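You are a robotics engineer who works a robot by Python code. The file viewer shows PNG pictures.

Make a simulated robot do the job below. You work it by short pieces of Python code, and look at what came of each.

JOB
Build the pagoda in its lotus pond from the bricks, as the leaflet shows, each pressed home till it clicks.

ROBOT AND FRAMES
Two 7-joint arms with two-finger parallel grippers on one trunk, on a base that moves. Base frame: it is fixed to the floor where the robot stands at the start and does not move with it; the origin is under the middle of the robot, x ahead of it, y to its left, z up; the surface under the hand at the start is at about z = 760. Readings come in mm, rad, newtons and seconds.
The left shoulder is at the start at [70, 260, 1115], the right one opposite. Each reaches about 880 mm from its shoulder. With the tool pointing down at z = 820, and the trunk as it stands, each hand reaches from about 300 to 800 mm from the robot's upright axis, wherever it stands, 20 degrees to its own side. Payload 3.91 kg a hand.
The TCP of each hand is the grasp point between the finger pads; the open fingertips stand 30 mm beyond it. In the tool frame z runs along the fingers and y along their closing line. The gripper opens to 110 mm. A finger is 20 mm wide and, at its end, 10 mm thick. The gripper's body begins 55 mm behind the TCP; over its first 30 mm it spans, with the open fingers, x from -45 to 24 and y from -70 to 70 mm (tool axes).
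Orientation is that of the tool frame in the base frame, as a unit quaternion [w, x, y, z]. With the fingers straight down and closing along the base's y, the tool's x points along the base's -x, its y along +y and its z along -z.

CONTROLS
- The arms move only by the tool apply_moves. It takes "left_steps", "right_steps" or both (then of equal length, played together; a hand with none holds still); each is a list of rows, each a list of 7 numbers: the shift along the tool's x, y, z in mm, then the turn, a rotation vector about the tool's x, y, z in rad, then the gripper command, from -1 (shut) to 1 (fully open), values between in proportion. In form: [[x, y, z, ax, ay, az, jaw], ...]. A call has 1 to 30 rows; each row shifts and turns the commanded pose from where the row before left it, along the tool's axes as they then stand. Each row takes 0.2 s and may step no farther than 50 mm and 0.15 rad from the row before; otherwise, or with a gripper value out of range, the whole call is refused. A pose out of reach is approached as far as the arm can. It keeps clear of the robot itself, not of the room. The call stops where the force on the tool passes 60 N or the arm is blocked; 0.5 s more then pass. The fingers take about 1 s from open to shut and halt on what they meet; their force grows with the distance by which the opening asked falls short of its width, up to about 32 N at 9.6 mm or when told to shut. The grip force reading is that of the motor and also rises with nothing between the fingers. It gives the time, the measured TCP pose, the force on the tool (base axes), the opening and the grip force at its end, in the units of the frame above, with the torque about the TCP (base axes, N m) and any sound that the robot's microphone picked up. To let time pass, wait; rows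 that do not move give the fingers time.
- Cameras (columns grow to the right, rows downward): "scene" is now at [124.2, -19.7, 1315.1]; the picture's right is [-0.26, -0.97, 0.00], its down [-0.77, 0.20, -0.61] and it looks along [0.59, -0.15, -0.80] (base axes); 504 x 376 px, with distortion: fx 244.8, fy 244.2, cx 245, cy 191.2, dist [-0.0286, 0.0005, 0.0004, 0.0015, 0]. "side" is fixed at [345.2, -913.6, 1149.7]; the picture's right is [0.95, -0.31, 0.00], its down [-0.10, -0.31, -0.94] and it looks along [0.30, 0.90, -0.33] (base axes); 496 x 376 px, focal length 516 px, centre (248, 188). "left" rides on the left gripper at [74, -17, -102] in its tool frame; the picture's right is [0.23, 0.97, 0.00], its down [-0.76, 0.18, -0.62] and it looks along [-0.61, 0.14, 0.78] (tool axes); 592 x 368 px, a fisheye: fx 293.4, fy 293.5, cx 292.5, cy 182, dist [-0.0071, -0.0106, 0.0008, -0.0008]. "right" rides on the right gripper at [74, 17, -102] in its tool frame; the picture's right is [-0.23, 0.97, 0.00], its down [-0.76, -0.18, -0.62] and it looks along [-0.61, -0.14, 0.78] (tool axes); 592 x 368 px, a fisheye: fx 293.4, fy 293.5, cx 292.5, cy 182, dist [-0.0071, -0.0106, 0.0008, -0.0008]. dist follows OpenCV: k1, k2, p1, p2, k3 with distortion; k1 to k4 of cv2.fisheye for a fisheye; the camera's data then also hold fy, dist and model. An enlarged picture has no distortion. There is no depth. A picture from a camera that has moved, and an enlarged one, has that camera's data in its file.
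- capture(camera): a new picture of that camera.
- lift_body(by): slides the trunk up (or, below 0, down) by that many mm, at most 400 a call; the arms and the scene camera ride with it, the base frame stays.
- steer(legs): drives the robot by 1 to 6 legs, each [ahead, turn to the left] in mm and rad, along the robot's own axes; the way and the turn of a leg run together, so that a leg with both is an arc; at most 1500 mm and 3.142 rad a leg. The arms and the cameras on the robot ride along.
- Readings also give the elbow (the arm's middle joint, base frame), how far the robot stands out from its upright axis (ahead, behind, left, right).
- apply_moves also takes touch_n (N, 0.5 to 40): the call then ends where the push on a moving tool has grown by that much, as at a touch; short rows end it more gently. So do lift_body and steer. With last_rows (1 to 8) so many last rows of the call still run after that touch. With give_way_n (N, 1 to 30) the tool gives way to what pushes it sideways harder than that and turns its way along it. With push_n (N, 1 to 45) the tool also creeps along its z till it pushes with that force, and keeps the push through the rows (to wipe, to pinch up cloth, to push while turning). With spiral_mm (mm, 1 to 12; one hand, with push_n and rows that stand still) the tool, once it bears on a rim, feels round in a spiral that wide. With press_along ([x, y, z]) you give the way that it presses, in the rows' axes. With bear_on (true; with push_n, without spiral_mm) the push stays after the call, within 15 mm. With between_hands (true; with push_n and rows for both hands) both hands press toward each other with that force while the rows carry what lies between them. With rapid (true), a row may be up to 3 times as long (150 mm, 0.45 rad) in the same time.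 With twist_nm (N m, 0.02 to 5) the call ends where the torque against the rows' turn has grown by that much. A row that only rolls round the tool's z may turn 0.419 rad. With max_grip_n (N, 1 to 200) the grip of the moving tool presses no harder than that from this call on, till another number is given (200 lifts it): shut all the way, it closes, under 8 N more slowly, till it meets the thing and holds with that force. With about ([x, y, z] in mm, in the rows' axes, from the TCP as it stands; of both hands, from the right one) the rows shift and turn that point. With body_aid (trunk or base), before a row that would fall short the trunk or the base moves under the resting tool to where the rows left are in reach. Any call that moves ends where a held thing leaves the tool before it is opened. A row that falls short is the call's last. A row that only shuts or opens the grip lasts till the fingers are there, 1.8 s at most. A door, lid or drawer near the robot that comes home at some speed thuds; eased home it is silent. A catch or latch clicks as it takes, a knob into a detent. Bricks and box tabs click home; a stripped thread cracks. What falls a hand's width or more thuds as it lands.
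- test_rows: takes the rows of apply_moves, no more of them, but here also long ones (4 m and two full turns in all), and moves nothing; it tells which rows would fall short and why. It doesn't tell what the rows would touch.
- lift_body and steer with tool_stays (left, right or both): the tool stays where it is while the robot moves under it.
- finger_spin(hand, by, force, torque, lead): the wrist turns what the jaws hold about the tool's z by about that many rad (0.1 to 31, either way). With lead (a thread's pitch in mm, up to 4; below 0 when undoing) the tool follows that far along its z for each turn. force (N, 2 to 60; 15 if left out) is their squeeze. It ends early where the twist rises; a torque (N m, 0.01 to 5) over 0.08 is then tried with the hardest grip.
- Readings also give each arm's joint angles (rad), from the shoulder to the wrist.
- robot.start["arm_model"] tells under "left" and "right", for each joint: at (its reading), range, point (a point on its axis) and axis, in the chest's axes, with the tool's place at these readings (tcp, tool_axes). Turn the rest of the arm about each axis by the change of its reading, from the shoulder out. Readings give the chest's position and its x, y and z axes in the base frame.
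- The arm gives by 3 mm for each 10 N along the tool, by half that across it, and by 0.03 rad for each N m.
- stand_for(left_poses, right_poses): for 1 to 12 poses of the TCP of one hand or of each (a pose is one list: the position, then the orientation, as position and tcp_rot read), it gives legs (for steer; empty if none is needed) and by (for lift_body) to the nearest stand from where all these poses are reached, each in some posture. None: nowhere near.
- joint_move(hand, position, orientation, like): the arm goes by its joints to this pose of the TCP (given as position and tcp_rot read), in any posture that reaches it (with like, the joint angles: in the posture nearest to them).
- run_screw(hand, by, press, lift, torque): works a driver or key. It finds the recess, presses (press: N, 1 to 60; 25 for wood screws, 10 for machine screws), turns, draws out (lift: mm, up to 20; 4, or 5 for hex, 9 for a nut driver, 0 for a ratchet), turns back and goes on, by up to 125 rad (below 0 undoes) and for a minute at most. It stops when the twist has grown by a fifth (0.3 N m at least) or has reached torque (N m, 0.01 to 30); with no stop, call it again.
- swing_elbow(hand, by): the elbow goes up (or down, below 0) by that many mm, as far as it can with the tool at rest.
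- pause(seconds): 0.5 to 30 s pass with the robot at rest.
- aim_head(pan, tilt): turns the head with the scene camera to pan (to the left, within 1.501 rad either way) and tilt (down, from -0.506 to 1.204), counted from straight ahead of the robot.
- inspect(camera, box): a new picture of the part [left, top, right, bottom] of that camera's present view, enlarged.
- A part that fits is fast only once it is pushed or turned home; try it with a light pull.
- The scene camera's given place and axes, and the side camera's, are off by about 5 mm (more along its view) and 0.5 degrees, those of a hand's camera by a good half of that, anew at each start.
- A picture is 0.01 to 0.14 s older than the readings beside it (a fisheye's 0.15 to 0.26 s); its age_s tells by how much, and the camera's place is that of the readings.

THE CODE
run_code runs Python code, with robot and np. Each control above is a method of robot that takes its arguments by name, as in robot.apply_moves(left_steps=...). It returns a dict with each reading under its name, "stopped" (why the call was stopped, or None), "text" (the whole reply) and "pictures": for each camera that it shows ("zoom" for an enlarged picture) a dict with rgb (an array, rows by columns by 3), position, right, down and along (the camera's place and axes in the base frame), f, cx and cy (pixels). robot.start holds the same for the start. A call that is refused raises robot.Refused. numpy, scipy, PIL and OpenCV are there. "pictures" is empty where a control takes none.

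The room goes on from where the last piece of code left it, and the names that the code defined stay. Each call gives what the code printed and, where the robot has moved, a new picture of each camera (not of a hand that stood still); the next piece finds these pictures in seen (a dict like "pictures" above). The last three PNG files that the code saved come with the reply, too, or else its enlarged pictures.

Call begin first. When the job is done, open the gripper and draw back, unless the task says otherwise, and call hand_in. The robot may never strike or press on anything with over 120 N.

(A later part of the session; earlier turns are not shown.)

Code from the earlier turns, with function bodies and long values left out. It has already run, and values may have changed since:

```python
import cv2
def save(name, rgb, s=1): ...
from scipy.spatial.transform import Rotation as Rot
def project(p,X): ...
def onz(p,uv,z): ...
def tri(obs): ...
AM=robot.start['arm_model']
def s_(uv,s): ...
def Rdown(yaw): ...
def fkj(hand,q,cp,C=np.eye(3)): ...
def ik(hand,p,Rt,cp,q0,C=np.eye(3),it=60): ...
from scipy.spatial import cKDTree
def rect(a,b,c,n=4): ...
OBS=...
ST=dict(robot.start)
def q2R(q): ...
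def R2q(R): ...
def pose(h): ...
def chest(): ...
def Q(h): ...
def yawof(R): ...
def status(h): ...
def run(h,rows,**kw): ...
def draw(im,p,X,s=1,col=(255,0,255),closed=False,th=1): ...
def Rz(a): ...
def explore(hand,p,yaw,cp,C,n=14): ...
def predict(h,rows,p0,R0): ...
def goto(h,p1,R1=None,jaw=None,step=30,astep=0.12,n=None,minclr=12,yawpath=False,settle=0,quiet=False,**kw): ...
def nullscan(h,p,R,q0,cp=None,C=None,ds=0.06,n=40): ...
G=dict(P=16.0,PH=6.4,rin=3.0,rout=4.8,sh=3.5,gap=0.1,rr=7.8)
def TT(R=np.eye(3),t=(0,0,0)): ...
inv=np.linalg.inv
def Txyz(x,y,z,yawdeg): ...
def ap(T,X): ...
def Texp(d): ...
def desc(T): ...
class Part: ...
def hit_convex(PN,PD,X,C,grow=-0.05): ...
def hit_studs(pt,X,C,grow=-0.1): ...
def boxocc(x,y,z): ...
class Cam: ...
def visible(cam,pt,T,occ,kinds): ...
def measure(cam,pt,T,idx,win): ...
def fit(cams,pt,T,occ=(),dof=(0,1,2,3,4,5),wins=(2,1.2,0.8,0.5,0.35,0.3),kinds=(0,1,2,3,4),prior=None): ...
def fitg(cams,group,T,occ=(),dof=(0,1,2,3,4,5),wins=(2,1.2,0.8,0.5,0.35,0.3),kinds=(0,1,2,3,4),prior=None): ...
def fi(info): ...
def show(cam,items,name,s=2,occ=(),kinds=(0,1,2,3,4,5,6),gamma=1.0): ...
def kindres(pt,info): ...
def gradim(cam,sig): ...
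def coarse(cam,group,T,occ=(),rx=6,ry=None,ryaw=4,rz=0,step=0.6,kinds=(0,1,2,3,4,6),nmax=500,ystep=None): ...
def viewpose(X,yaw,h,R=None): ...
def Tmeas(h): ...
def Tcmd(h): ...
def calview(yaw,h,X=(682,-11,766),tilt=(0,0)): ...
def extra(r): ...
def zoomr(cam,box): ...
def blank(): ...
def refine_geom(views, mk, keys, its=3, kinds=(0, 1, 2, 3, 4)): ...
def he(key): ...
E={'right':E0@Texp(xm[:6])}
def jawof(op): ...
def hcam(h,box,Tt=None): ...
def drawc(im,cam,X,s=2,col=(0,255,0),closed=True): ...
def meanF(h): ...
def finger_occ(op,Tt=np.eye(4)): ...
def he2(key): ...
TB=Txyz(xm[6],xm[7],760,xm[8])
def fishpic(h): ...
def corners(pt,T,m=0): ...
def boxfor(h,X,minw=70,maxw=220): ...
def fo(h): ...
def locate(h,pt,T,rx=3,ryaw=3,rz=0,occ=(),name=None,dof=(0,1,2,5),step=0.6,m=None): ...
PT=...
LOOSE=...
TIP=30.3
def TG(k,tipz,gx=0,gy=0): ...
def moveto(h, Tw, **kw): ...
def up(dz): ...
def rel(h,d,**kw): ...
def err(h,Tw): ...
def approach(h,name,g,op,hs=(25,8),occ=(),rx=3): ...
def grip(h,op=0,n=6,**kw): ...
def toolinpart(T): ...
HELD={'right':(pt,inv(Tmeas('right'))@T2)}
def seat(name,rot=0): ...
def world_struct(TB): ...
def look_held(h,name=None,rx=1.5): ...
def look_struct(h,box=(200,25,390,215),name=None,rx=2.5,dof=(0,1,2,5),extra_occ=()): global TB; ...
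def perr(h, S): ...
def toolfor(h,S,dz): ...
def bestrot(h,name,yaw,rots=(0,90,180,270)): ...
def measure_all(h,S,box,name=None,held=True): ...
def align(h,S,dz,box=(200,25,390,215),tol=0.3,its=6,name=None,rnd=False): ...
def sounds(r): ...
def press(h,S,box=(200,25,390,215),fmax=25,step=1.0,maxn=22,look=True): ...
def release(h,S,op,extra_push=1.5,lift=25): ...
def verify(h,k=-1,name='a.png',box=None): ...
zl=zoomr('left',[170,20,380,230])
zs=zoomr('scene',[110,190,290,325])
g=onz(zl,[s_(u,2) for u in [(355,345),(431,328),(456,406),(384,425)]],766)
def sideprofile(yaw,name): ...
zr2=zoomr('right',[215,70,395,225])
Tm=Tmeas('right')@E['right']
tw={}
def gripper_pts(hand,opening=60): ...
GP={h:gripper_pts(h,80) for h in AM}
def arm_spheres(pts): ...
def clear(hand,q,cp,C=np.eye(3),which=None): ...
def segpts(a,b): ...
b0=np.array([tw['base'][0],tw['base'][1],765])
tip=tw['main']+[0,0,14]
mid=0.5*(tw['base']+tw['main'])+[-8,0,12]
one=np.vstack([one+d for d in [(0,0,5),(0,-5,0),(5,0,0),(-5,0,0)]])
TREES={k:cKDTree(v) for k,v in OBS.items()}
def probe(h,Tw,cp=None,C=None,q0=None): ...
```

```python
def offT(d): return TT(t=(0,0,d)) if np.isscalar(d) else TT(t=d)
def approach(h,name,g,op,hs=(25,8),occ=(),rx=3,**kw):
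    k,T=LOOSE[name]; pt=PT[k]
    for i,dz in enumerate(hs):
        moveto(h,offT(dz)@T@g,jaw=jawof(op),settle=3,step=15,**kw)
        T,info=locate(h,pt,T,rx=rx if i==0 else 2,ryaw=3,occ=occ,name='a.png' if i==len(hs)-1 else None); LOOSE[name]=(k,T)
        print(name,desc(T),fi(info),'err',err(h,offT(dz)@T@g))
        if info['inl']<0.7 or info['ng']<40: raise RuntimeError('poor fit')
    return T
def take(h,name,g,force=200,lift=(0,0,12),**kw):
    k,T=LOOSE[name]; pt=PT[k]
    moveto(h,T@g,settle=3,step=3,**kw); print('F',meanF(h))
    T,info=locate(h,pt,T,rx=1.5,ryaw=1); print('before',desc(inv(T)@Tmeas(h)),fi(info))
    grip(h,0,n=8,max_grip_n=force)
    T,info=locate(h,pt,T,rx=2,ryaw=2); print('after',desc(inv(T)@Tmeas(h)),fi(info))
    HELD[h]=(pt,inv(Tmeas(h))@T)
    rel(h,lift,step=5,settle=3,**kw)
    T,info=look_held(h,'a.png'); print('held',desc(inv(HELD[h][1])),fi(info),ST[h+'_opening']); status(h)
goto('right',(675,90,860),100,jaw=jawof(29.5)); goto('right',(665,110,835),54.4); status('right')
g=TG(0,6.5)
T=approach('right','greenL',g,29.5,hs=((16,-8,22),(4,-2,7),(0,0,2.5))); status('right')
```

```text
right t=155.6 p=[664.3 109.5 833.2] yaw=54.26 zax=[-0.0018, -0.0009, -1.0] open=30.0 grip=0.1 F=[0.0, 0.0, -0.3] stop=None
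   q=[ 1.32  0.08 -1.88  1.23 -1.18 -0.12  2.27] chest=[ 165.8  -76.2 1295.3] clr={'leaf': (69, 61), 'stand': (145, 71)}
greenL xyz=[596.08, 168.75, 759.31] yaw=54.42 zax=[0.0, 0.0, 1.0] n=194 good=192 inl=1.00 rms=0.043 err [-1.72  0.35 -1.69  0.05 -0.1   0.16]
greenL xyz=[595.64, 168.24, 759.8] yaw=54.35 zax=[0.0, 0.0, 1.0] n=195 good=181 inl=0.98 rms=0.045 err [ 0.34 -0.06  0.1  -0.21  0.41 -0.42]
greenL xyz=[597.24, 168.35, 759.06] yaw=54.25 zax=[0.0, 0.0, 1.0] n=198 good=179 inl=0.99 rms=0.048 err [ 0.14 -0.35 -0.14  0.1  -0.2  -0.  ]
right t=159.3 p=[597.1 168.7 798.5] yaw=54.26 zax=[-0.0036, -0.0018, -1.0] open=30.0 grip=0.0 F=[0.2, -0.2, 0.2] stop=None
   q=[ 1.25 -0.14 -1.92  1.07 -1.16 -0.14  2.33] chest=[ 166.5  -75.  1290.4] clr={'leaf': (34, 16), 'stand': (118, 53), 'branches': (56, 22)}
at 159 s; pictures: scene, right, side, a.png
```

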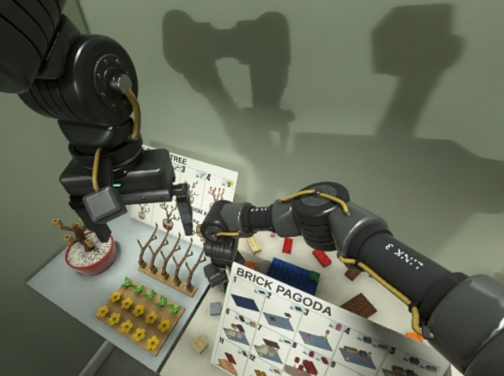

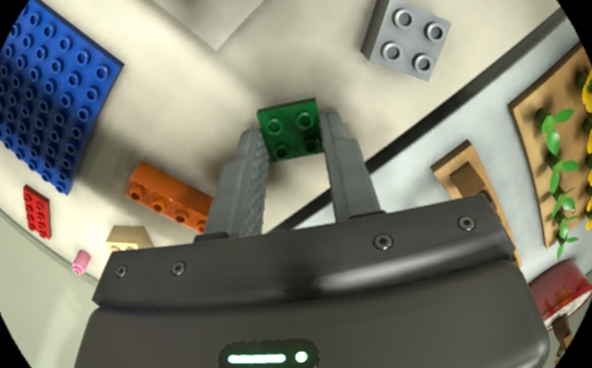

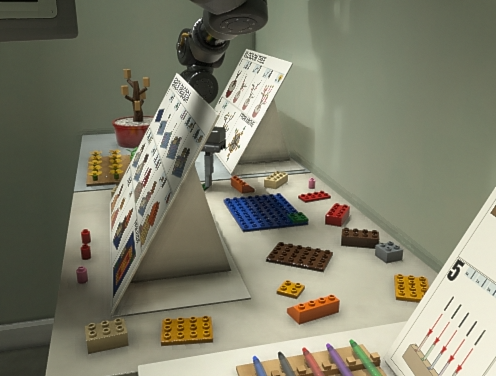

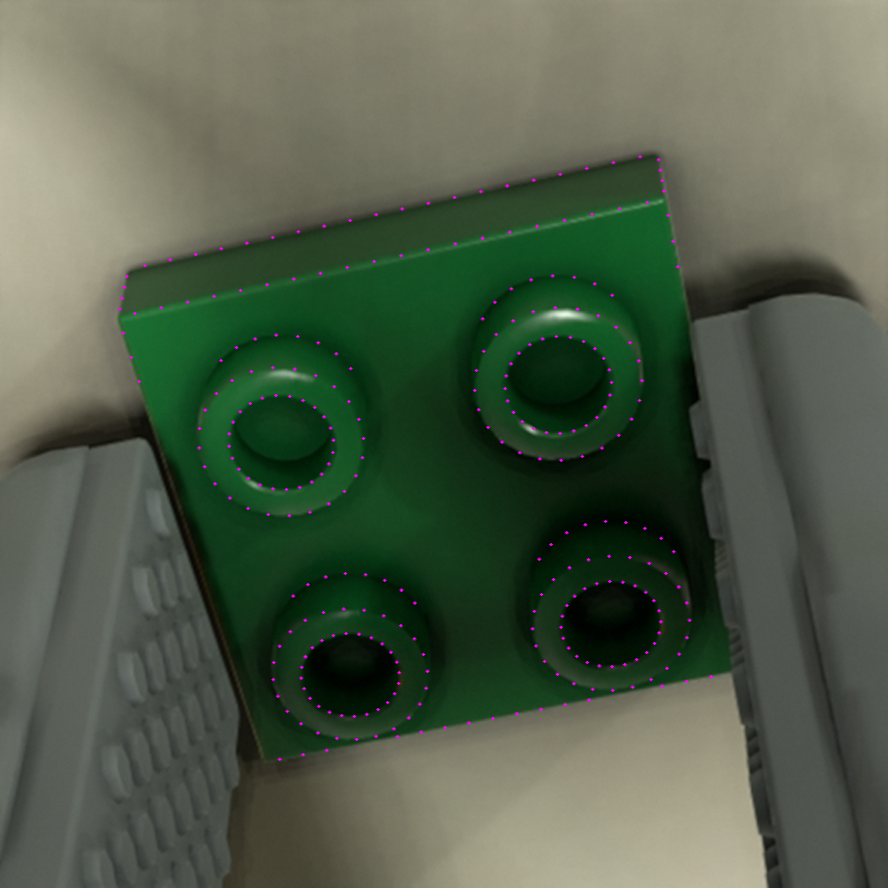

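```python
T,info=locate('right',PT['b22'],LOOSE['greyL'][1],rx=8,ryaw=8); print(desc(T),fi(info)); LOOSE['greyL']=('b22',T)
grip('right',28,n=6)
take('right','greenL',g,force=16,lift=(4,-2,8))
```

```text
xyz=[520.52, 170.16, 759.09] yaw=28.24 zax=[0.0, 0.0, 1.0] n=249 good=243 inl=0.98 rms=0.059
opening 28.1 grip 0.2 F [ 0.03 -0.04 -0.08] []
F [0.37 0.36 0.35]
before xyz=[-0.11, -0.7, 36.99] yaw=179.93 zax=[-0.0036, 0.0018, -1.0] n=194 good=171 inl=0.98 rms=0.054
opening 25.0 grip 15.8 F [-0.15 -0.16  0.52] []
after xyz=[-0.09, 0.19, 36.78] yaw=179.86 zax=[-0.0036, 0.0018, -1.0] n=182 good=164 inl=0.98 rms=0.065
held xyz=[-0.1, 0.15, 36.72] yaw=179.82 zax=[-0.0032, 0.0024, -1.0] n=181 good=161 inl=0.95 rms=0.050 25.0
right t=164.9 p=[601.4 166.4 804.7] yaw=54.26 zax=[-0.0036, -0.0018, -1.0] open=25.0 grip=15.2 F=[0.4, 0.5, -0.3] stop=None
   q=[ 1.26 -0.12 -1.91  1.08 -1.16 -0.14  2.33] chest=[ 166.4  -74.8 1290.4] clr={'leaf': (34, 18), 'stand': (121, 55), 'branches': (61, 24)}
at 165 s; pictures: scene, right, side, a.png
```

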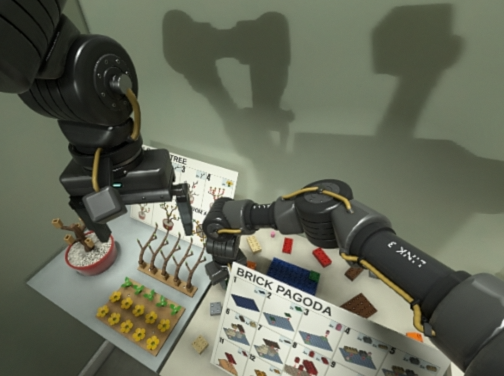

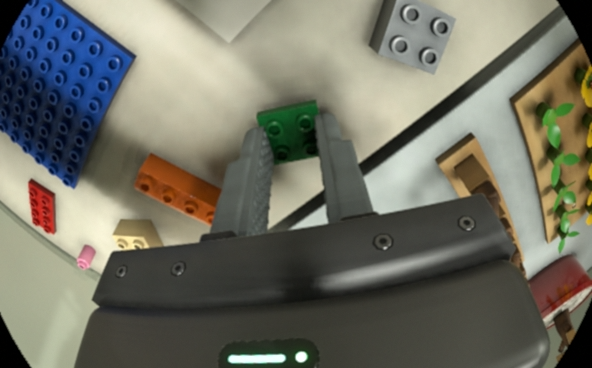

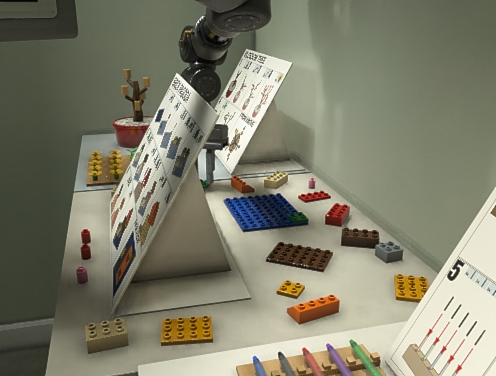

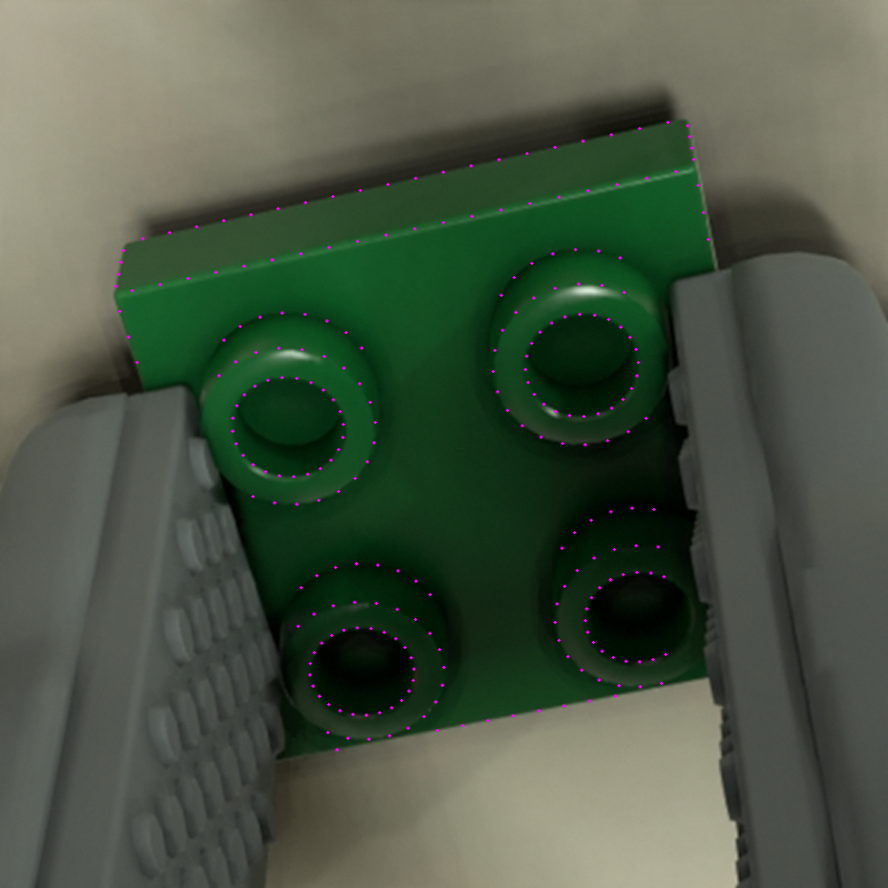

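```python
def avgT(Ts): return TT(Rot.from_matrix([T[:3,:3] for T in Ts]).mean().as_matrix(),np.mean([T[:3,3] for T in Ts],0))
def ideal(h,S,rnd=False):
    Tw=toolfor(h,S,0)
    if rnd:
        Hh=HELD[h][1]; Tp=Tmeas(h)@Hh; zp=Tp[:3,2]; rv=np.cross(zp,[0,0,1.]); R=cv2.Rodrigues(rv)[0]@Tmeas(h)[:3,:3]
        Tw=TT(R,(TB@S)[:3,3]-R@Hh[:3,3])
    return Tcmd(h)@inv(Tmeas(h))@Tw
BOX=(200,25,390,215)
def gocmd(h,T,**kw): return goto(h,T[:3,3],T[:3,:3],**kw)
def align(h,S,box=BOX,hs=(14,10,7.5,5.5),rnd=False):
    measure_all(h,S,box); I=[ideal(h,S,rnd)]
    for i,dz in enumerate(hs):
        gocmd(h,up(dz)@avgT(I[-3:] if i>1 else I[-1:]),settle=3,step=8)
        e,info=measure_all(h,S,box); I.append(ideal(h,S,rnd)); print('align',dz,e,fi(info),meanF(h))
    return avgT(I[-3:])
def engage(h,S,Ti,box=BOX,rnd=False,tries=4):
    for t in range(tries):
        r=gocmd(h,up(2.6)@Ti,settle=4,step=1.5,quiet=True); F=meanF(h); e,info=measure_all(h,S,box); print('engage',e,F,sounds(r))
        if np.abs(e[:2]).max()<0.55 and e[2]<3.7: return True
        I=ideal(h,S,rnd); 
        Ti=Ti.copy(); Ti[:2,3]=0.6*Ti[:2,3]+0.4*I[:2,3]
        if F[2]<1: Ti[2,3]=0.5*(Ti[2,3]+I[2,3])
        gocmd(h,up(6)@Ti,settle=3,step=2)
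    return False
def press(h,S,box=BOX,fmax=25,step=1.2,maxn=25,clicks=1):
    heard=[]
    for i in range(maxn):
        r=rel(h,(0,0,-step),settle=4,quiet=True); F=meanF(h); s=sounds(r); heard+=s
        e=measure_all(h,S,box)[0]
        print(i,'F',F,'tq',ST[h+'_ft_torque'],'e',e,'Hz',round(HELD[h][1][2,3],1),s)
        if r['stopped'] or F[2]>fmax or sum(x.count('click') for x in heard)>=clicks: break
    return heard
goto('right',(635,135,825)); goto('right',(650,80,835),87)
S=bestrot('right','green1',87); gocmd('right',toolfor('right',S,28),settle=3); status('right')
Ti=align('right',S)
if engage('right',S,Ti): hd=press('right',S,fmax=18)
e,info=measure_all('right',S,BOX,'a.png')
```

```text
right t=168.4 p=[636.2  53.7 830.6] yaw=87.08 zax=[-0.0072, -0.0041, -1.0] open=25.0 grip=15.4 F=[0.4, -0.7, -0.1] stop=None
   q=[ 1.38  0.19 -2.01  1.56 -1.09 -0.17  1.89] chest=[ 165.6  -75.8 1290.5] clr={'leaf': (45, 79), 'stand': (104, 38)}
align 14 [ 0.19 -0.49 13.32 -0.1  -0.07 -0.34] n=343 good=323 inl=0.98 rms=0.064 [-0.09  0.36 -0.18]
align 10 [ 0.09  0.43  9.83 -0.09 -0.09  0.19] n=321 good=302 inl=0.99 rms=0.070 [-0.09  0.29 -0.48]
align 7.5 [-0.78 -0.03  6.54 -0.1  -0.12  0.23] n=309 good=296 inl=0.99 rms=0.066 [-0.23 -0.14 -0.08]
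align 5.5 [-0.65 -0.09  5.48 -0.08 -0.13  0.25] n=306 good=288 inl=0.99 rms=0.067 [ 0.22 -0.12  0.01]
engage [ 0.08 -0.06  3.37  0.26  0.19 -0.17] [0.22 0.02 0.27] []
0 F [ 0.   -0.05  2.6 ] tq [0.01, 0.0, 0.04] e [ 0.07 -0.06  3.18  0.27  0.18 -0.13] Hz 36.7 []
1 F [-0.1  -1.03  7.49] tq [-0.03, 0.01, 0.03] e [ 0.11 -0.09  2.84  0.3   0.02 -0.14] Hz 36.7 []
2 F [-1.18 -0.17  9.39] tq [-0.03, 0.0, 0.0] e [ 0.08 -0.07  2.78  0.46 -0.14 -0.1 ] Hz 36.7 []
3 F [-0.33 -1.83 11.82] tq [-0.1, 0.02, 0.0] e [ 0.08 -0.04  2.38  0.41  0.1  -0.09] Hz 36.7 []
4 F [-1.15 -0.55 11.1 ] tq [-0.01, 0.05, 0.03] e [ 0.08 -0.06  1.76  0.43 -0.06 -0.07] Hz 36.7 []
5 F [ 1.   -1.1  10.56] tq [-0.03, -0.01, -0.01] e [ 0.03 -0.03 -0.06  0.15  0.05 -0.08] Hz 36.6 ['heard: click']
at 180 s; pictures: scene, right, side, a.png
```

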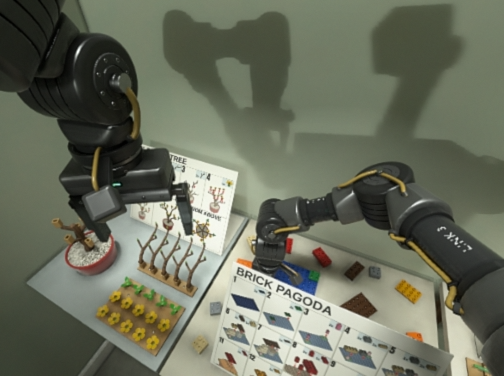

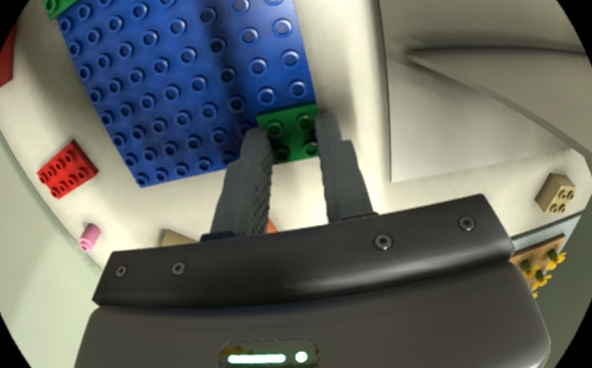

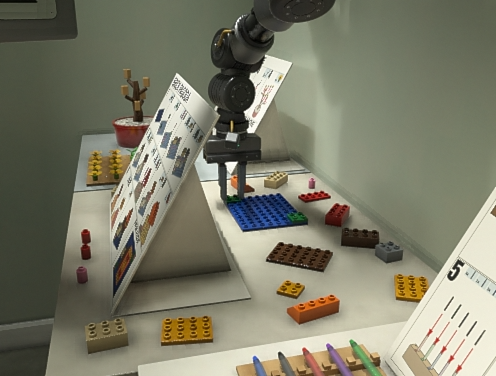

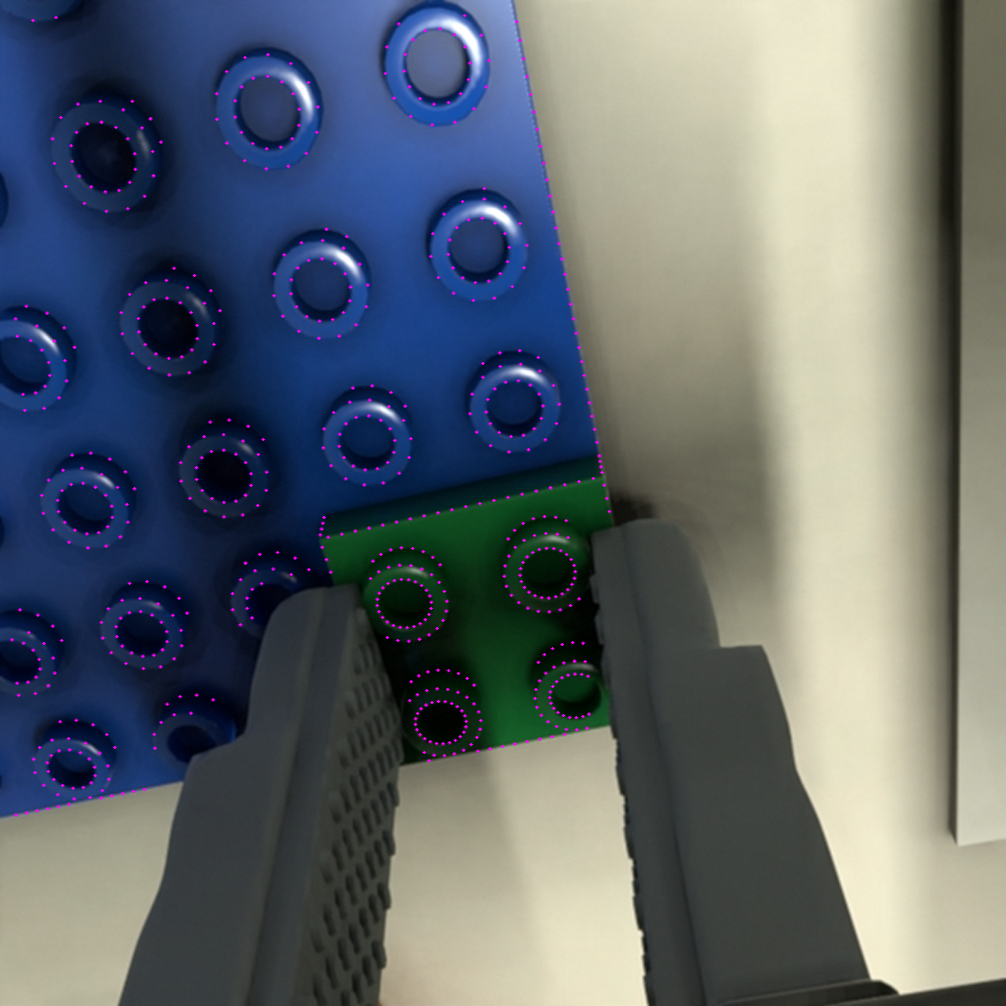

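```python
release('right',S,36); verify('right'); del LOOSE['greenL']
def TGt(yawdeg,tipz,tilt=0,gx=0,gy=0):
    # tilt>0: the wrist leans to the camera's side; the fingertips' middle is at (gx,gy,tipz)
    R=Rdown(np.radians(yawdeg))@Rot.from_rotvec([0,-np.radians(tilt),0]).as_matrix()
    return TT(R,np.array([gx,gy,tipz])-R@[0,0,TIP])
print(TGt(0,0,20)[:3,3])
def qfor(yw,q0=None):
    q0=Q('right') if q0 is None else q0.copy(); y0=yawof(pose('right')[1])%360; q0[6]=np.clip(q0[6]-np.radians(yw-y0),-2.9,2.9); return q0
for hd in [28,34,40]:
    C=Rz(np.radians(hd)); cp=chest()[0]
    for yw,tl in [(20,20),(30,20),(40,20),(30,25)]:
        print(hd,'pinkB',yw,tl,*probe('right',LOOSE['pinkB'][1]@TGt(yw,8,tl),cp,C,qfor(yw)))
    for tl in [0,10]:
        print(hd,'tan24',tl,*probe('right',LOOSE['tan24'][1]@TGt(0,6,tl),cp,C,qfor(43)))
```

```text
extra [ 0.77 -1.68 14.35] []
unload [0.03 0.78 4.65] []
unload [-0.62 -0.64  2.64] []
opening 35.9 grip 0.0 F [-0.19 -0.15  1.02] []
verify: struct xyz=[683.07, -11.47, 760.68] yaw=-92.99 zax=[0.0, 0.0, 1.0] n=316 good=299 inl=0.98 rms=0.055 | part off [-0.04 -0.04  0.06] [ 0.    0.   -0.01] n=215 good=205 inl=1.00 rms=0.070
[-10.36   0.    28.47]
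28 pinkB 20 20 True [ 1.3   0.13 -2.09  0.92 -0.79 -0.2   2.59] {'wall': (52, 8)}
28 pinkB 30 20 True [ 1.31  0.17 -2.09  0.96 -0.73 -0.17  2.42] {'wall': (47, 4)}
28 pinkB 40 20 True [ 1.3   0.21 -2.08  0.98 -0.69 -0.14  2.22] {'wall': (39, 2)}
28 pinkB 30 25 True [ 1.3   0.21 -2.1   1.07 -0.66 -0.31  2.44] {'wall': (59, 4)}
28 tan24 0 False [ 1.31 -0.22 -2.56  0.49 -0.77  0.6   2.41] {'wall': (57, 52), 'blossom': (29, 18)}
28 tan24 10 True [ 1.3  -0.01 -2.09  0.8  -0.87  0.03  2.24] {'wall': (81, 59), 'blossom': (59, 27)}
34 pinkB 20 20 True [ 1.32  0.3  -2.08  1.1  -0.79 -0.28  2.67] {'wall': (52, 8)}
34 pinkB 30 20 True [ 1.33  0.34 -2.1   1.14 -0.72 -0.25  2.49] {'wall': (46, 4)}
34 pinkB 40 20 True [ 1.32  0.38 -2.07  1.15 -0.67 -0.22  2.28] {'wall': (37, 2)}
34 pinkB 30 25 True [ 1.32  0.37 -2.11  1.22 -0.65 -0.38  2.5 ] {'wall': (57, 4)}
34 tan24 0 True [ 1.3   0.   -2.15  0.64 -0.99  0.27  2.2 ] {'wall': (55, 49), 'blossom': (26, 15)}
34 tan24 10 True [ 1.32  0.18 -2.05  1.02 -0.87 -0.07  2.32] {'wall': (81, 59), 'blossom': (59, 27)}
40 pinkB 20 20 True [ 1.33  0.46 -2.09  1.25 -0.78 -0.35  2.74] {'wall': (47, 8)}
40 pinkB 30 20 True [ 1.34  0.5  -2.11  1.28 -0.7  -0.32  2.55] {'wall': (41, 4)}
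40 pinkB 40 20 True [ 1.33  0.53 -2.09  1.29 -0.65 -0.29  2.33] {'wall': (32, 2)}
40 pinkB 30 25 True [ 1.33  0.52 -2.13  1.36 -0.63 -0.44  2.56] {'wall': (47, 4)}
40 tan24 0 True [ 1.33  0.22 -2.09  0.92 -0.97  0.13  2.31] {'wall': (55, 49), 'blossom': (26, 15)}
40 tan24 10 True [ 1.33  0.34 -2.06  1.19 -0.85 -0.14  2.4 ] {'wall': (73, 59), 'blossom': (59, 27)}
at 187 s; pictures: scene, right, side, a.png
```

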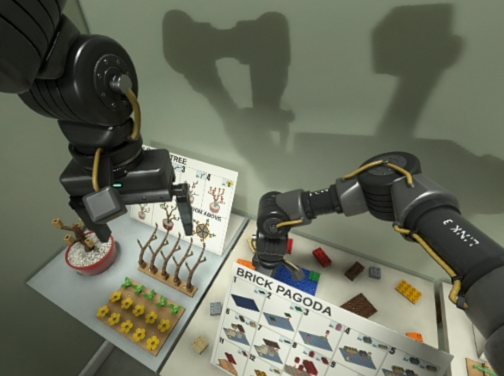

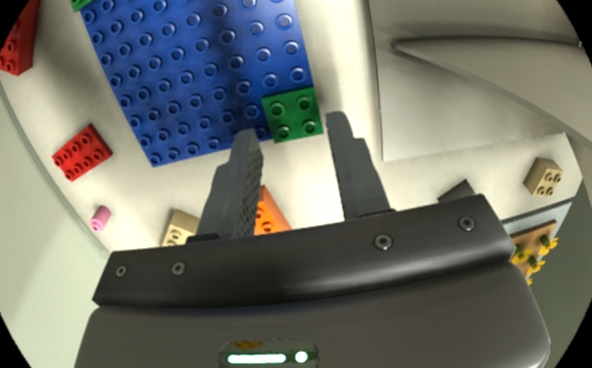

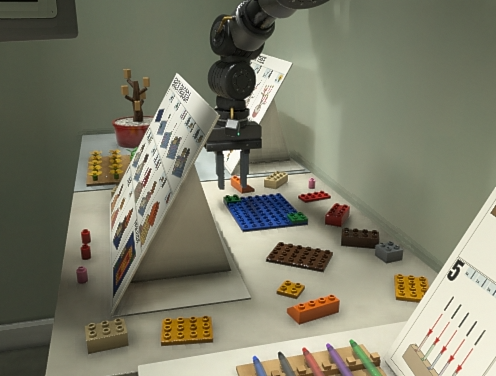

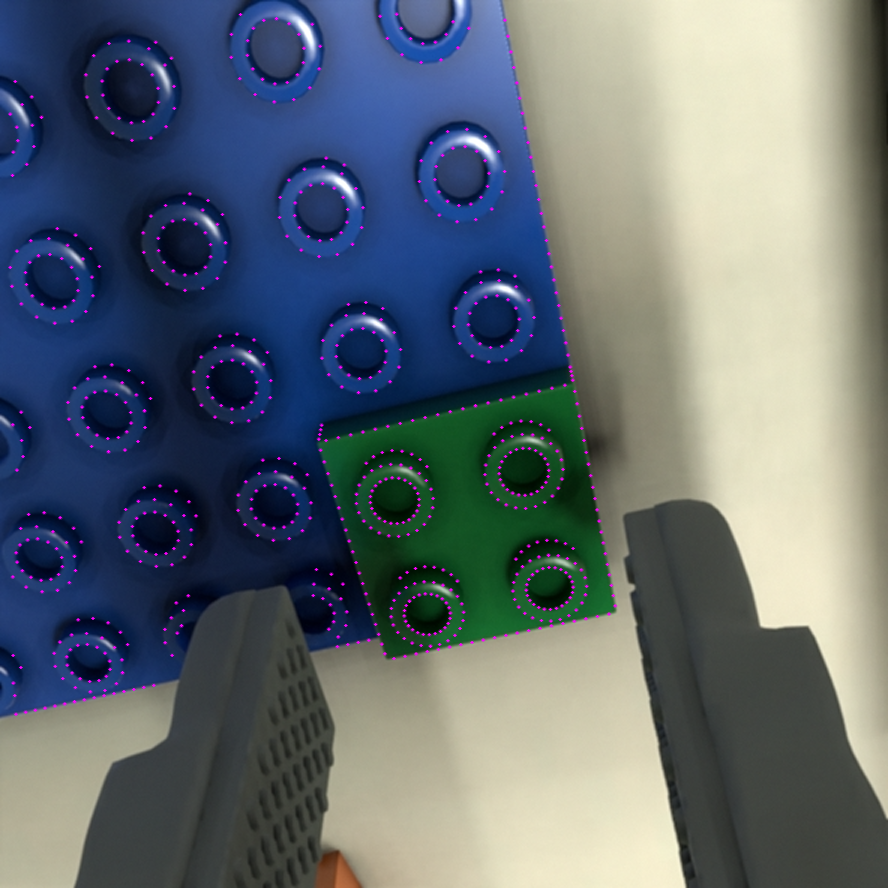

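```python
_gpc={}
def setgp(h,op):
    k=(h,int(np.ceil(op/6)*6))
    if k not in _gpc: _gpc[k]=gripper_pts(*k)
    GP[h]=_gpc[k]
_goto=goto
def goto(h,p1,R1=None,jaw=None,**kw):
    setgp(h,max(ST[h+'_opening'],0 if jaw is None else (jaw+1)*55)); return _goto(h,p1,R1,jaw,**kw)
goto('right',(690,40,860),jaw=jawof(28))
g=TGt(20,9,20); Tw=LOOSE['pinkB'][1]@g
goto('right',(745,50,860),Tw[:3,:3]); status('right')
T=approach('right','pinkB',g,28,hs=((-20,-7,40),(-3,-1,18),(0,0,5))); status('right')
```

```text
right t=190.2 p=[745.   49.4 857.6] yaw=19.98 zax=[0.321, 0.1186, -0.9396] open=27.9 grip=0.0 F=[0.4, -0.7, -1.1] stop=None
   q=[ 1.33  0.34 -1.83  1.53 -1.11 -0.55  2.85] chest=[ 165.3  -75.4 1294.2] clr={}
pinkB xyz=[838.51, 95.02, 758.7] yaw=0.00 zax=[0.0, 0.0, 1.0] n=90 good=61 inl=0.71 rms=0.095 err [-0.22 -1.13 -1.63 -0.09 -0.14  0.1 ]
pinkB xyz=[838.9, 95.05, 758.31] yaw=0.00 zax=[0.0, 0.0, 1.0] n=90 good=61 inl=0.73 rms=0.078 err [ 0.86  1.7  -0.91 -0.09 -0.14  0.1 ]
pinkB xyz=[839.9, 95.04, 758.82] yaw=0.00 zax=[0.0, 0.0, 1.0] n=89 good=68 inl=0.80 rms=0.084 err [-0.24 -0.61 -0.71  0.46  0.08  0.09]
right t=194.3 p=[830.4  92.1 802. ] yaw=20.08 zax=[0.3228, 0.1089, -0.9402] open=27.9 grip=0.0 F=[0.0, 0.1, 0.2] stop=None
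   q=[ 1.25  0.14 -1.89  0.88 -0.88 -0.3   2.44] chest=[ 166.3  -75.3 1294.8] clr={'wall': (51, 17)}
at 194 s; pictures: scene, right, side, a.png
```

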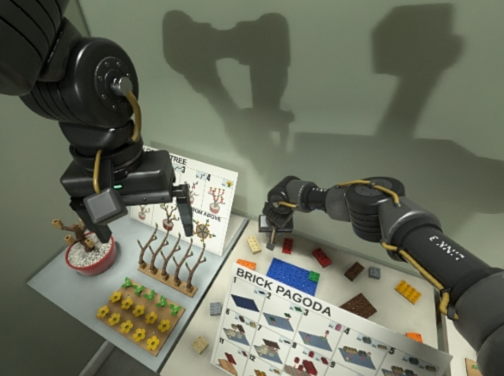

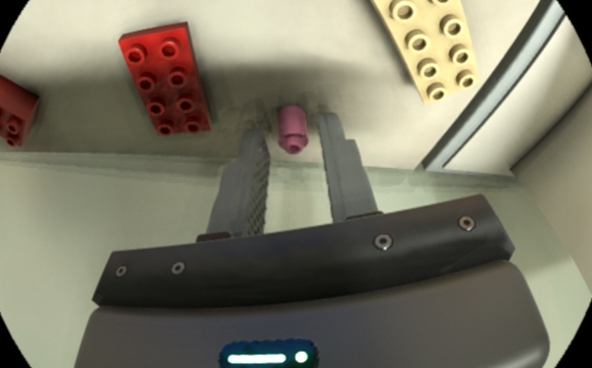

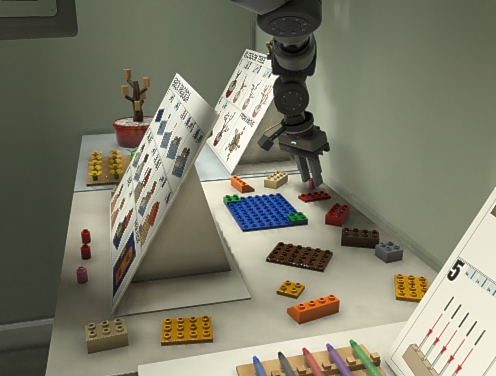

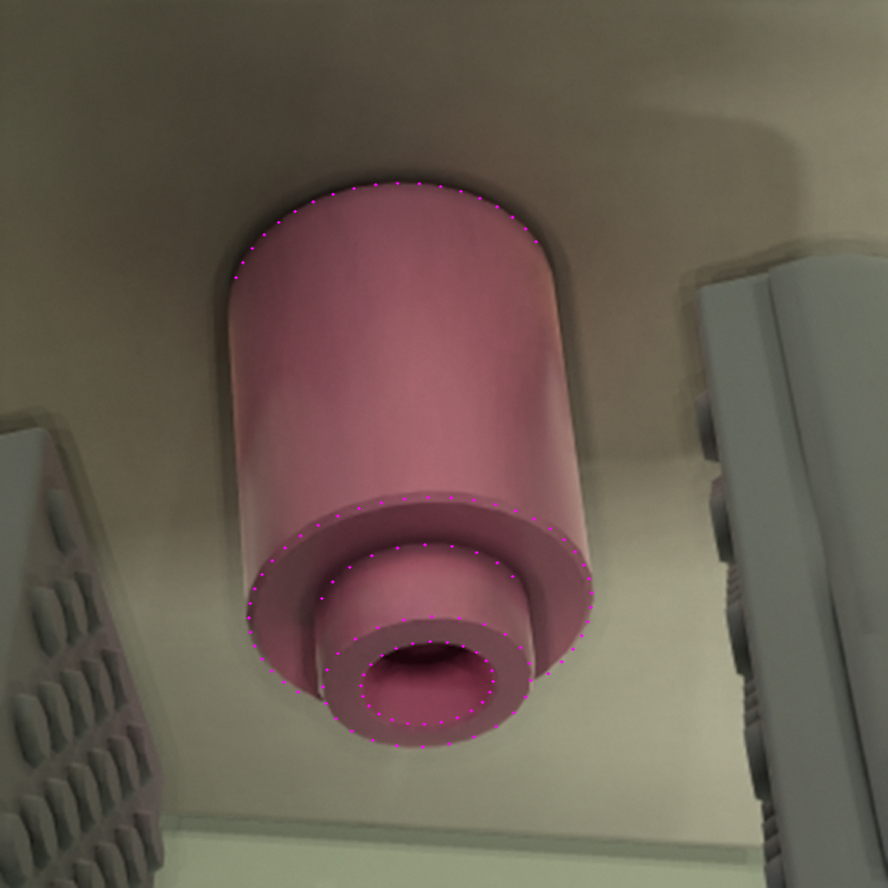

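```python
zs_=[]
for n in ['redpl','tan24']:
    k,T=LOOSE[n]; T,info=locate('right',PT[k],T,rx=3,ryaw=2); print(n,desc(T),fi(info)); zs_.append(T[2,3])
z0=np.mean(zs_)
G.update(rr=7.7,rt=7.35,ch=0.35,zb=0.0)
class Round(Part):
    def __init__(s): super().__init__(1,1,3,'round')
    def build(s):
        super().build()
        keep=s.K>=3; X=list(s.X[keep]);Tn=list(s.Tn[keep]);N1=list(s.N1[keep]);N2=list(s.N2[keep]);K=list(s.K[keep])
        for an in np.linspace(0,2*np.pi,48,endpoint=False):
            e=np.array([np.cos(an),np.sin(an),0]); t=[-e[1],e[0],0]
            for x,n,k in [(G['rr']*e+[0,0,G['zb']],e-[0,0,0.15],1),(G['rr']*e+[0,0,s.H-G['ch']],e-[0,0,0.15],2),(G['rt']*e+[0,0,s.H],-e+[0,0,0.0],0)]:
                X.append(x);Tn.append(t);N1.append(n);N2.append(n);K.append(k)
        s.X,s.Tn,s.N1,s.N2,s.K=[np.array(v,float) for v in (X,Tn,N1,N2,K)]
        s.PD[:16]=7.2; s.PD[16]=s.H-0.1
cam=hcam('right',boxfor('right',corners(PT['round'],LOOSE['pinkB'][1],3),minw=60))
T=LOOSE['pinkB'][1].copy(); d=T[:3,3]-cam.T[:3,3]; T[:3,3]+=d*(z0-T[2,3])/d[2]
vw=[dict(cam=cam,T=T,occ=fo('right'),dof=(0,1))]
refine_geom(vw,Round,['rr','rt','ch'],4,kinds=(0,1,2,3,4,5))
PT['round']=Round()
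T,info=fit(cam,PT['round'],vw[0]['T'],fo('right'),dof=(0,1),wins=(0.4,0.3,0.25),kinds=(0,1,2,3,4,5)); print(desc(T),fi(info)); kindres(None,info)
show(cam,[(PT['round'],T)],'a.png',occ=fo('right'))
T2,info=fit(cam,PT['round'],T,fo('right'),dof=(0,1,2),wins=(0.4,0.3,0.25),kinds=(0,1,2,3,4,5)); print(desc(T2),fi(info),info['sd'])
T2,info=fit(cam,PT['round'],T,fo('right'),dof=(0,1,2,3,4),wins=(0.4,0.3,0.25),kinds=(0,1,2,3,4,5)); print(desc(T2),fi(info),info['sd'])
```

```text
redpl xyz=[814.71, 31.85, 760.68] yaw=6.60 zax=[0.0, 0.0, 1.0] n=450 good=410 inl=0.98 rms=0.073
tan24 xyz=[770.41, 144.18, 760.38] yaw=43.29 zax=[0.0, 0.0, 1.0] n=395 good=395 inl=1.00 rms=0.057
{'rr': 7.544, 'rt': 7.498, 'ch': 0.52} 0.0696
{'rr': 7.51, 'rt': 7.526, 'ch': 0.533} 0.057
{'rr': 7.501, 'rt': 7.538, 'ch': 0.537} 0.0554
{'rr': 7.498, 'rt': 7.543, 'ch': 0.539} 0.0584
xyz=[837.89, 94.61, 760.53] yaw=0.00 zax=[0.0, 0.0, 1.0] n=110 good=100 inl=0.99 rms=0.075
kind 0 12 median 0.056 sd 0.089
kind 1 20 median 0.039 sd 0.07
kind 2 16 median -0.015 sd 0.075
kind 3 20 median 0.024 sd 0.043
kind 4 10 median -0.008 sd 0.056
kind 5 23 median 0.079 sd 0.071
xyz=[838.3, 94.7, 760.16] yaw=0.00 zax=[0.0, 0.0, 1.0] n=110 good=100 inl=0.99 rms=0.073 [0.25 0.06 0.22]
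xyz=[838.41, 94.74, 759.97] yaw=-0.00 zax=[0.0049, 0.0004, 1.0] n=110 good=99 inl=0.99 rms=0.073 [0.26 0.1  0.27 0.   0.  ]
at 194 s; pictures: a.png
```

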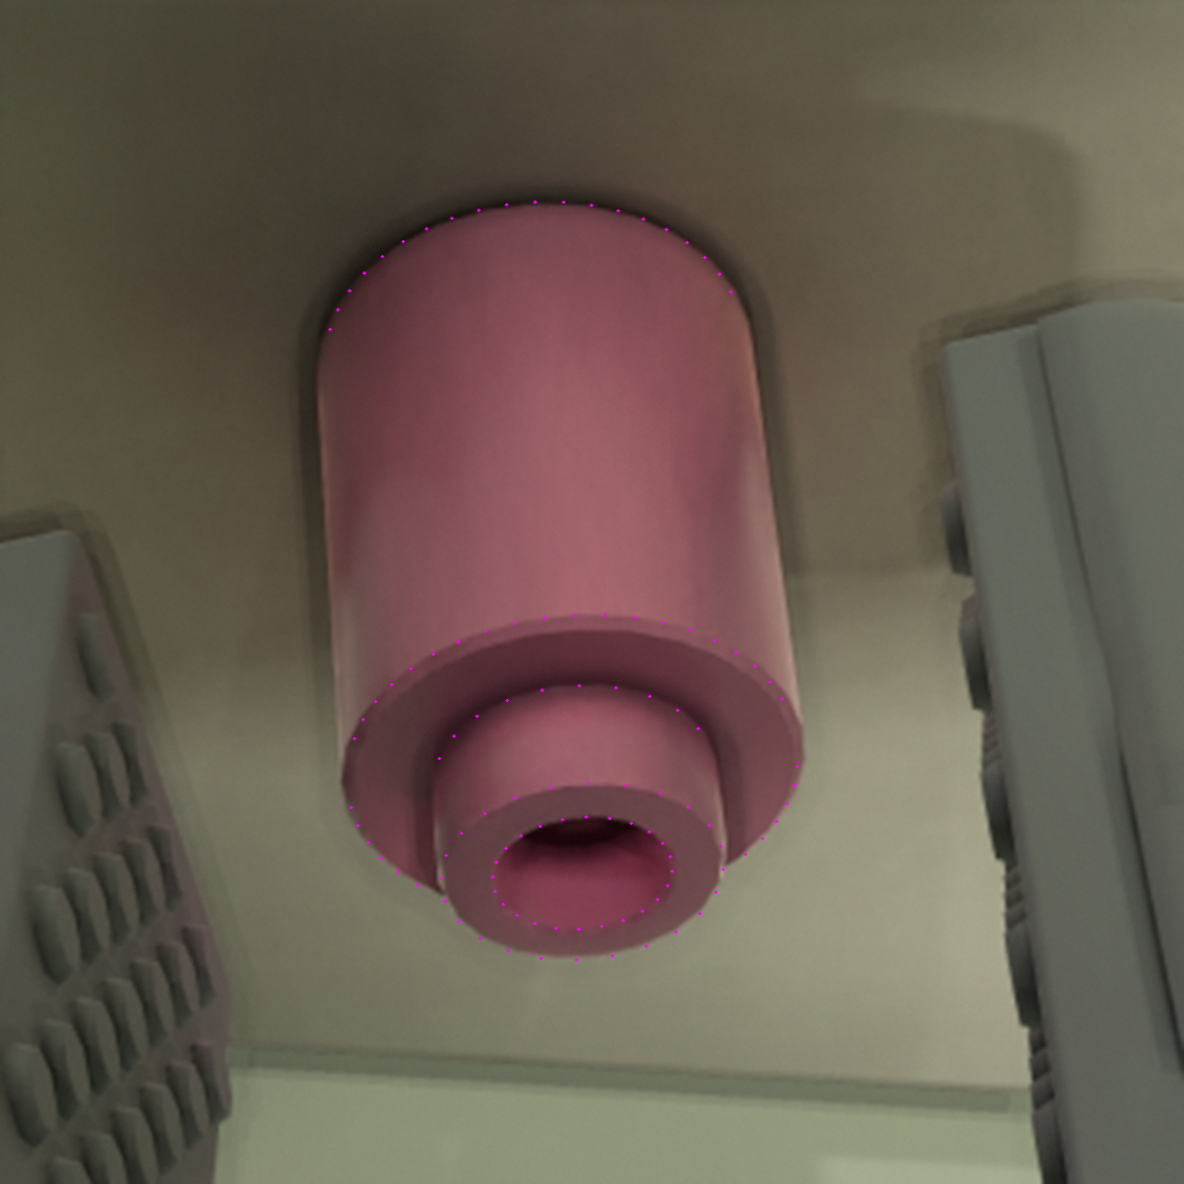

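```python
KR=(0,1,2,3,4,5)
def tablez(h,names):
    zs_=[]
    for n in names:
        k,T=LOOSE[n]; T,info=locate(h,PT[k],T,rx=3,ryaw=2)
        if info['inl']>0.85: zs_.append(T[2,3])
    print('table z',np.round(zs_,2)); return float(np.mean(zs_))
def locate_round(h,T,z0,name=None,rx=2.5):
    pt=PT['round']; cam=hcam(h,boxfor(h,corners(pt,T,4),minw=60)); T=T.copy(); T[2,3]=z0; occ=fo(h)
    T,sc=coarse(cam,pt,T,occ,rx=rx,ryaw=0,step=0.4,kinds=KR); T,info=fit(cam,pt,T,occ,dof=(0,1),wins=(0.5,0.35,0.3),kinds=KR)
    T2,i2=fit(cam,pt,T,occ,dof=(0,1,2),wins=(0.35,0.3,0.3),kinds=KR); print('round',desc(T),fi(info),'free z',T2[2,3].round(2))
    if name: show(cam,[(pt,T)],name,occ=occ,s=1.5)
    return T,info
def look_held(h,name=None,rx=1.5):
    pt,H=HELD[h]; T=Tmeas(h)@H; rnd=pt.kind=='round'
    cam=hcam(h,boxfor(h,corners(pt,T,4),minw=60)); occ=fo(h); kinds=KR if rnd else (0,1,2,3,4,6)
    T,sc=coarse(cam,pt,T,occ,rx=rx,ryaw=0 if rnd else 1.5,step=0.5,kinds=kinds)
    if rnd: T,info=fit(cam,pt,T,occ,dof=(0,1,2,3,4),wins=(0.5,0.35,0.3,0.3),prior=[9,9,0.1,.02,.02,1],kinds=kinds)
    else: T,info=fit(cam,pt,T,occ,wins=(0.6,0.4,0.3,0.3),prior=[9,9,0.7,.01,.01,1],kinds=kinds)
    HELD[h]=(pt,inv(Tmeas(h))@T)
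    if name: show(cam,[(pt,T)],name,occ=occ,s=1.5)
    return T,info
def take_round(h,name,g,refs,lift=(0,0,12),force=20):
    T=LOOSE[name][1]; moveto(h,T@g,settle=3,step=3); print('F',meanF(h))
    grip(h,0,n=8,max_grip_n=force); z0=tablez(h,refs) if refs else 760
    T,info=locate_round(h,T,z0); HELD[h]=(PT['round'],inv(Tmeas(h))@T); print('after',desc(inv(HELD[h][1])))
    rel(h,lift,step=5,settle=3)
    T,info=look_held(h,'a.png'); print('held',desc(inv(HELD[h][1])),desc(T),fi(info),ST[h+'_opening']); status(h)
LOOSE['pinkB']=('round',T)
take_round('right','pinkB',g,['redpl','tan24'],lift=(-3,0,12))
```

```text
F [-0.14 -0.23 -0.02]
opening 14.5 grip 19.4 F [-0.03 -0.07  0.05] []
table z [760.1  760.15]
round xyz=[838.41, 95.59, 760.12] yaw=0.00 zax=[0.0, 0.0, 1.0] n=77 good=68 inl=0.99 rms=0.071 free z 759.8
after xyz=[-10.31, -3.59, 36.78] yaw=-160.13 zax=[0.3266, 0.1213, -0.9373]
held xyz=[-10.31, -3.61, 36.78] yaw=-160.18 zax=[0.3262, 0.1236, -0.9372] xyz=[833.93, 95.11, 773.72] yaw=0.00 zax=[-0.0004, 0.0025, 1.0] n=79 good=72 inl=0.95 rms=0.066 14.5
right t=199.1 p=[823.6  91.6 810.5] yaw=19.87 zax=[0.3266, 0.1213, -0.9373] open=14.5 grip=18.9 F=[0.1, 0.0, -0.1] stop=None
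   q=[ 1.25  0.18 -1.86  0.96 -0.89 -0.35  2.47] chest=[ 166.3  -75.1 1294.8] clr={'wall': (54, 23), 'blossom': (100, 79)}
at 199 s; pictures: scene, right, side, a.png
```

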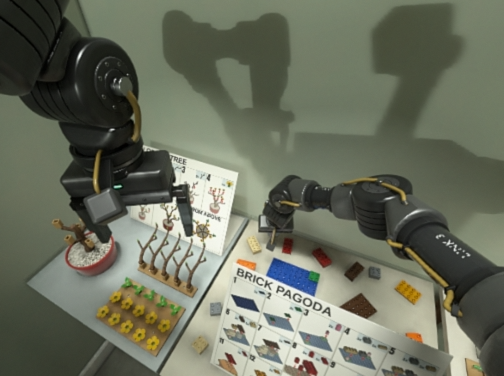

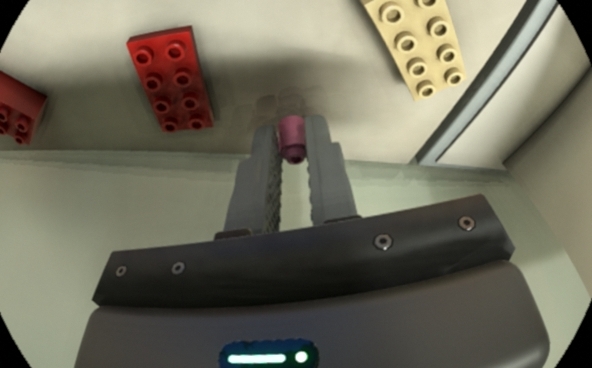

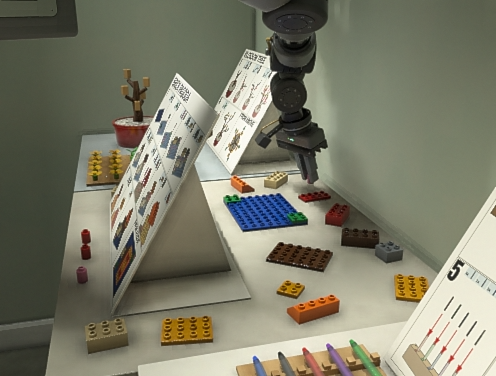

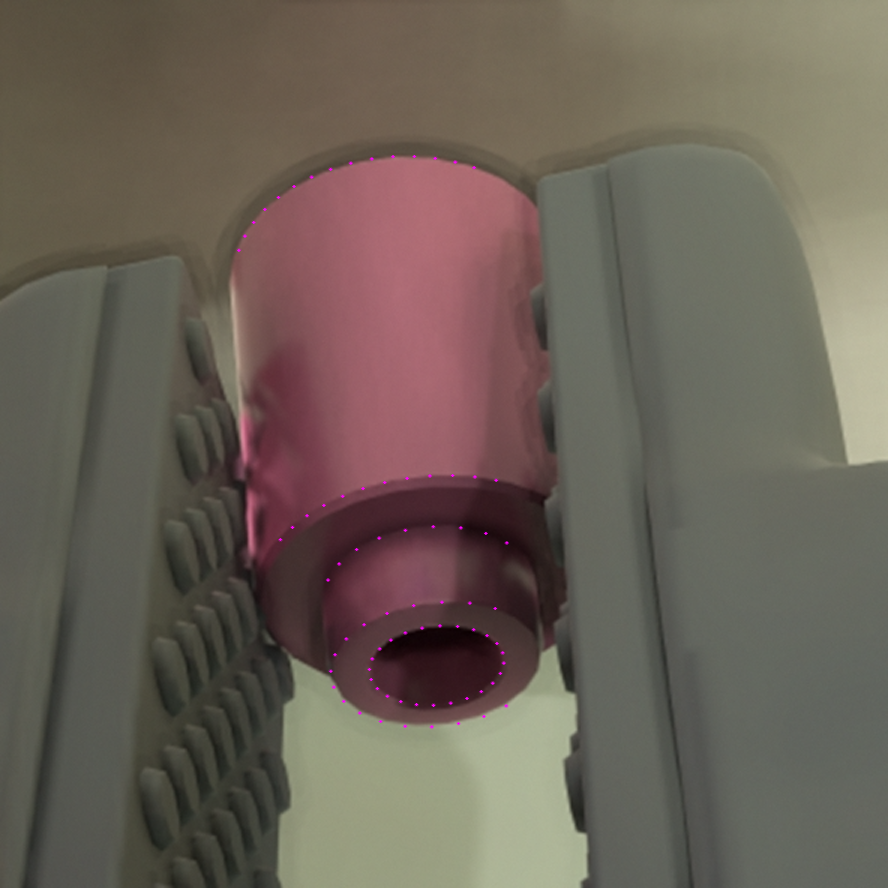

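```python
def seat_round(h,name):
    Tp=inv(TB)@Tmeas(h)@HELD[h][1]; return seat(name,np.degrees(np.arctan2(Tp[1,0],Tp[0,0])))
rel('right',(-25,-10,35))
S=seat_round('right','pink2'); Ti=ideal('right',S,True)
gocmd('right',up(45)@Ti); gocmd('right',up(22)@Ti,settle=3); status('right')
e,info=measure_all('right',S,BOX,'a.png'); print(e,fi(info))
Ti=align('right',S,rnd=True)
ok=engage('right',S,Ti,rnd=True); print(ok)
e,info=measure_all('right',S,BOX,'b.png'); print(e,fi(info))
```

```text
right t=202.7 p=[721.2 -90.2 832. ] yaw=19.72 zax=[0.3228, 0.1202, -0.9388] open=14.5 grip=19.2 F=[-0.2, -0.2, 0.3] stop=None
   q=[ 1.27  0.68 -1.93  1.87 -0.96 -0.71  2.77] chest=[ 166.1  -76.1 1291.8] clr={'stand': (133, 77), 'wall': (70, 100)}
[-1.72 -0.29 20.94 -0.18  0.14  0.01] n=546 good=512 inl=0.98 rms=0.075
align 14 [ 0.79 -0.01 14.15  0.31 -0.05 -0.01] n=511 good=473 inl=0.97 rms=0.077 [ 0.35  0.26 -0.09]
align 10 [ 0.1  -0.25  9.94 -0.4   0.35  0.02] n=487 good=448 inl=0.97 rms=0.075 [-0.18  0.24 -0.01]
align 7.5 [ 0.89  0.02  7.97 -0.17 -0.21  0.04] n=473 good=441 inl=0.97 rms=0.074 [0.07 0.23 0.13]
align 5.5 [ 0.95  0.07  5.7  -0.2  -0.2   0.02] n=467 good=443 inl=0.99 rms=0.077 [0.09 0.13 0.  ]
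engage [ 0.11 -0.09  3.44  0.36  0.02 -0.  ] [ 0.13 -0.01  0.62] []
True
[ 0.11 -0.08  3.43  0.37  0.03 -0.  ] n=456 good=434 inl=0.98 rms=0.075
at 208 s; pictures: scene, right, side, a.png, b.png
```

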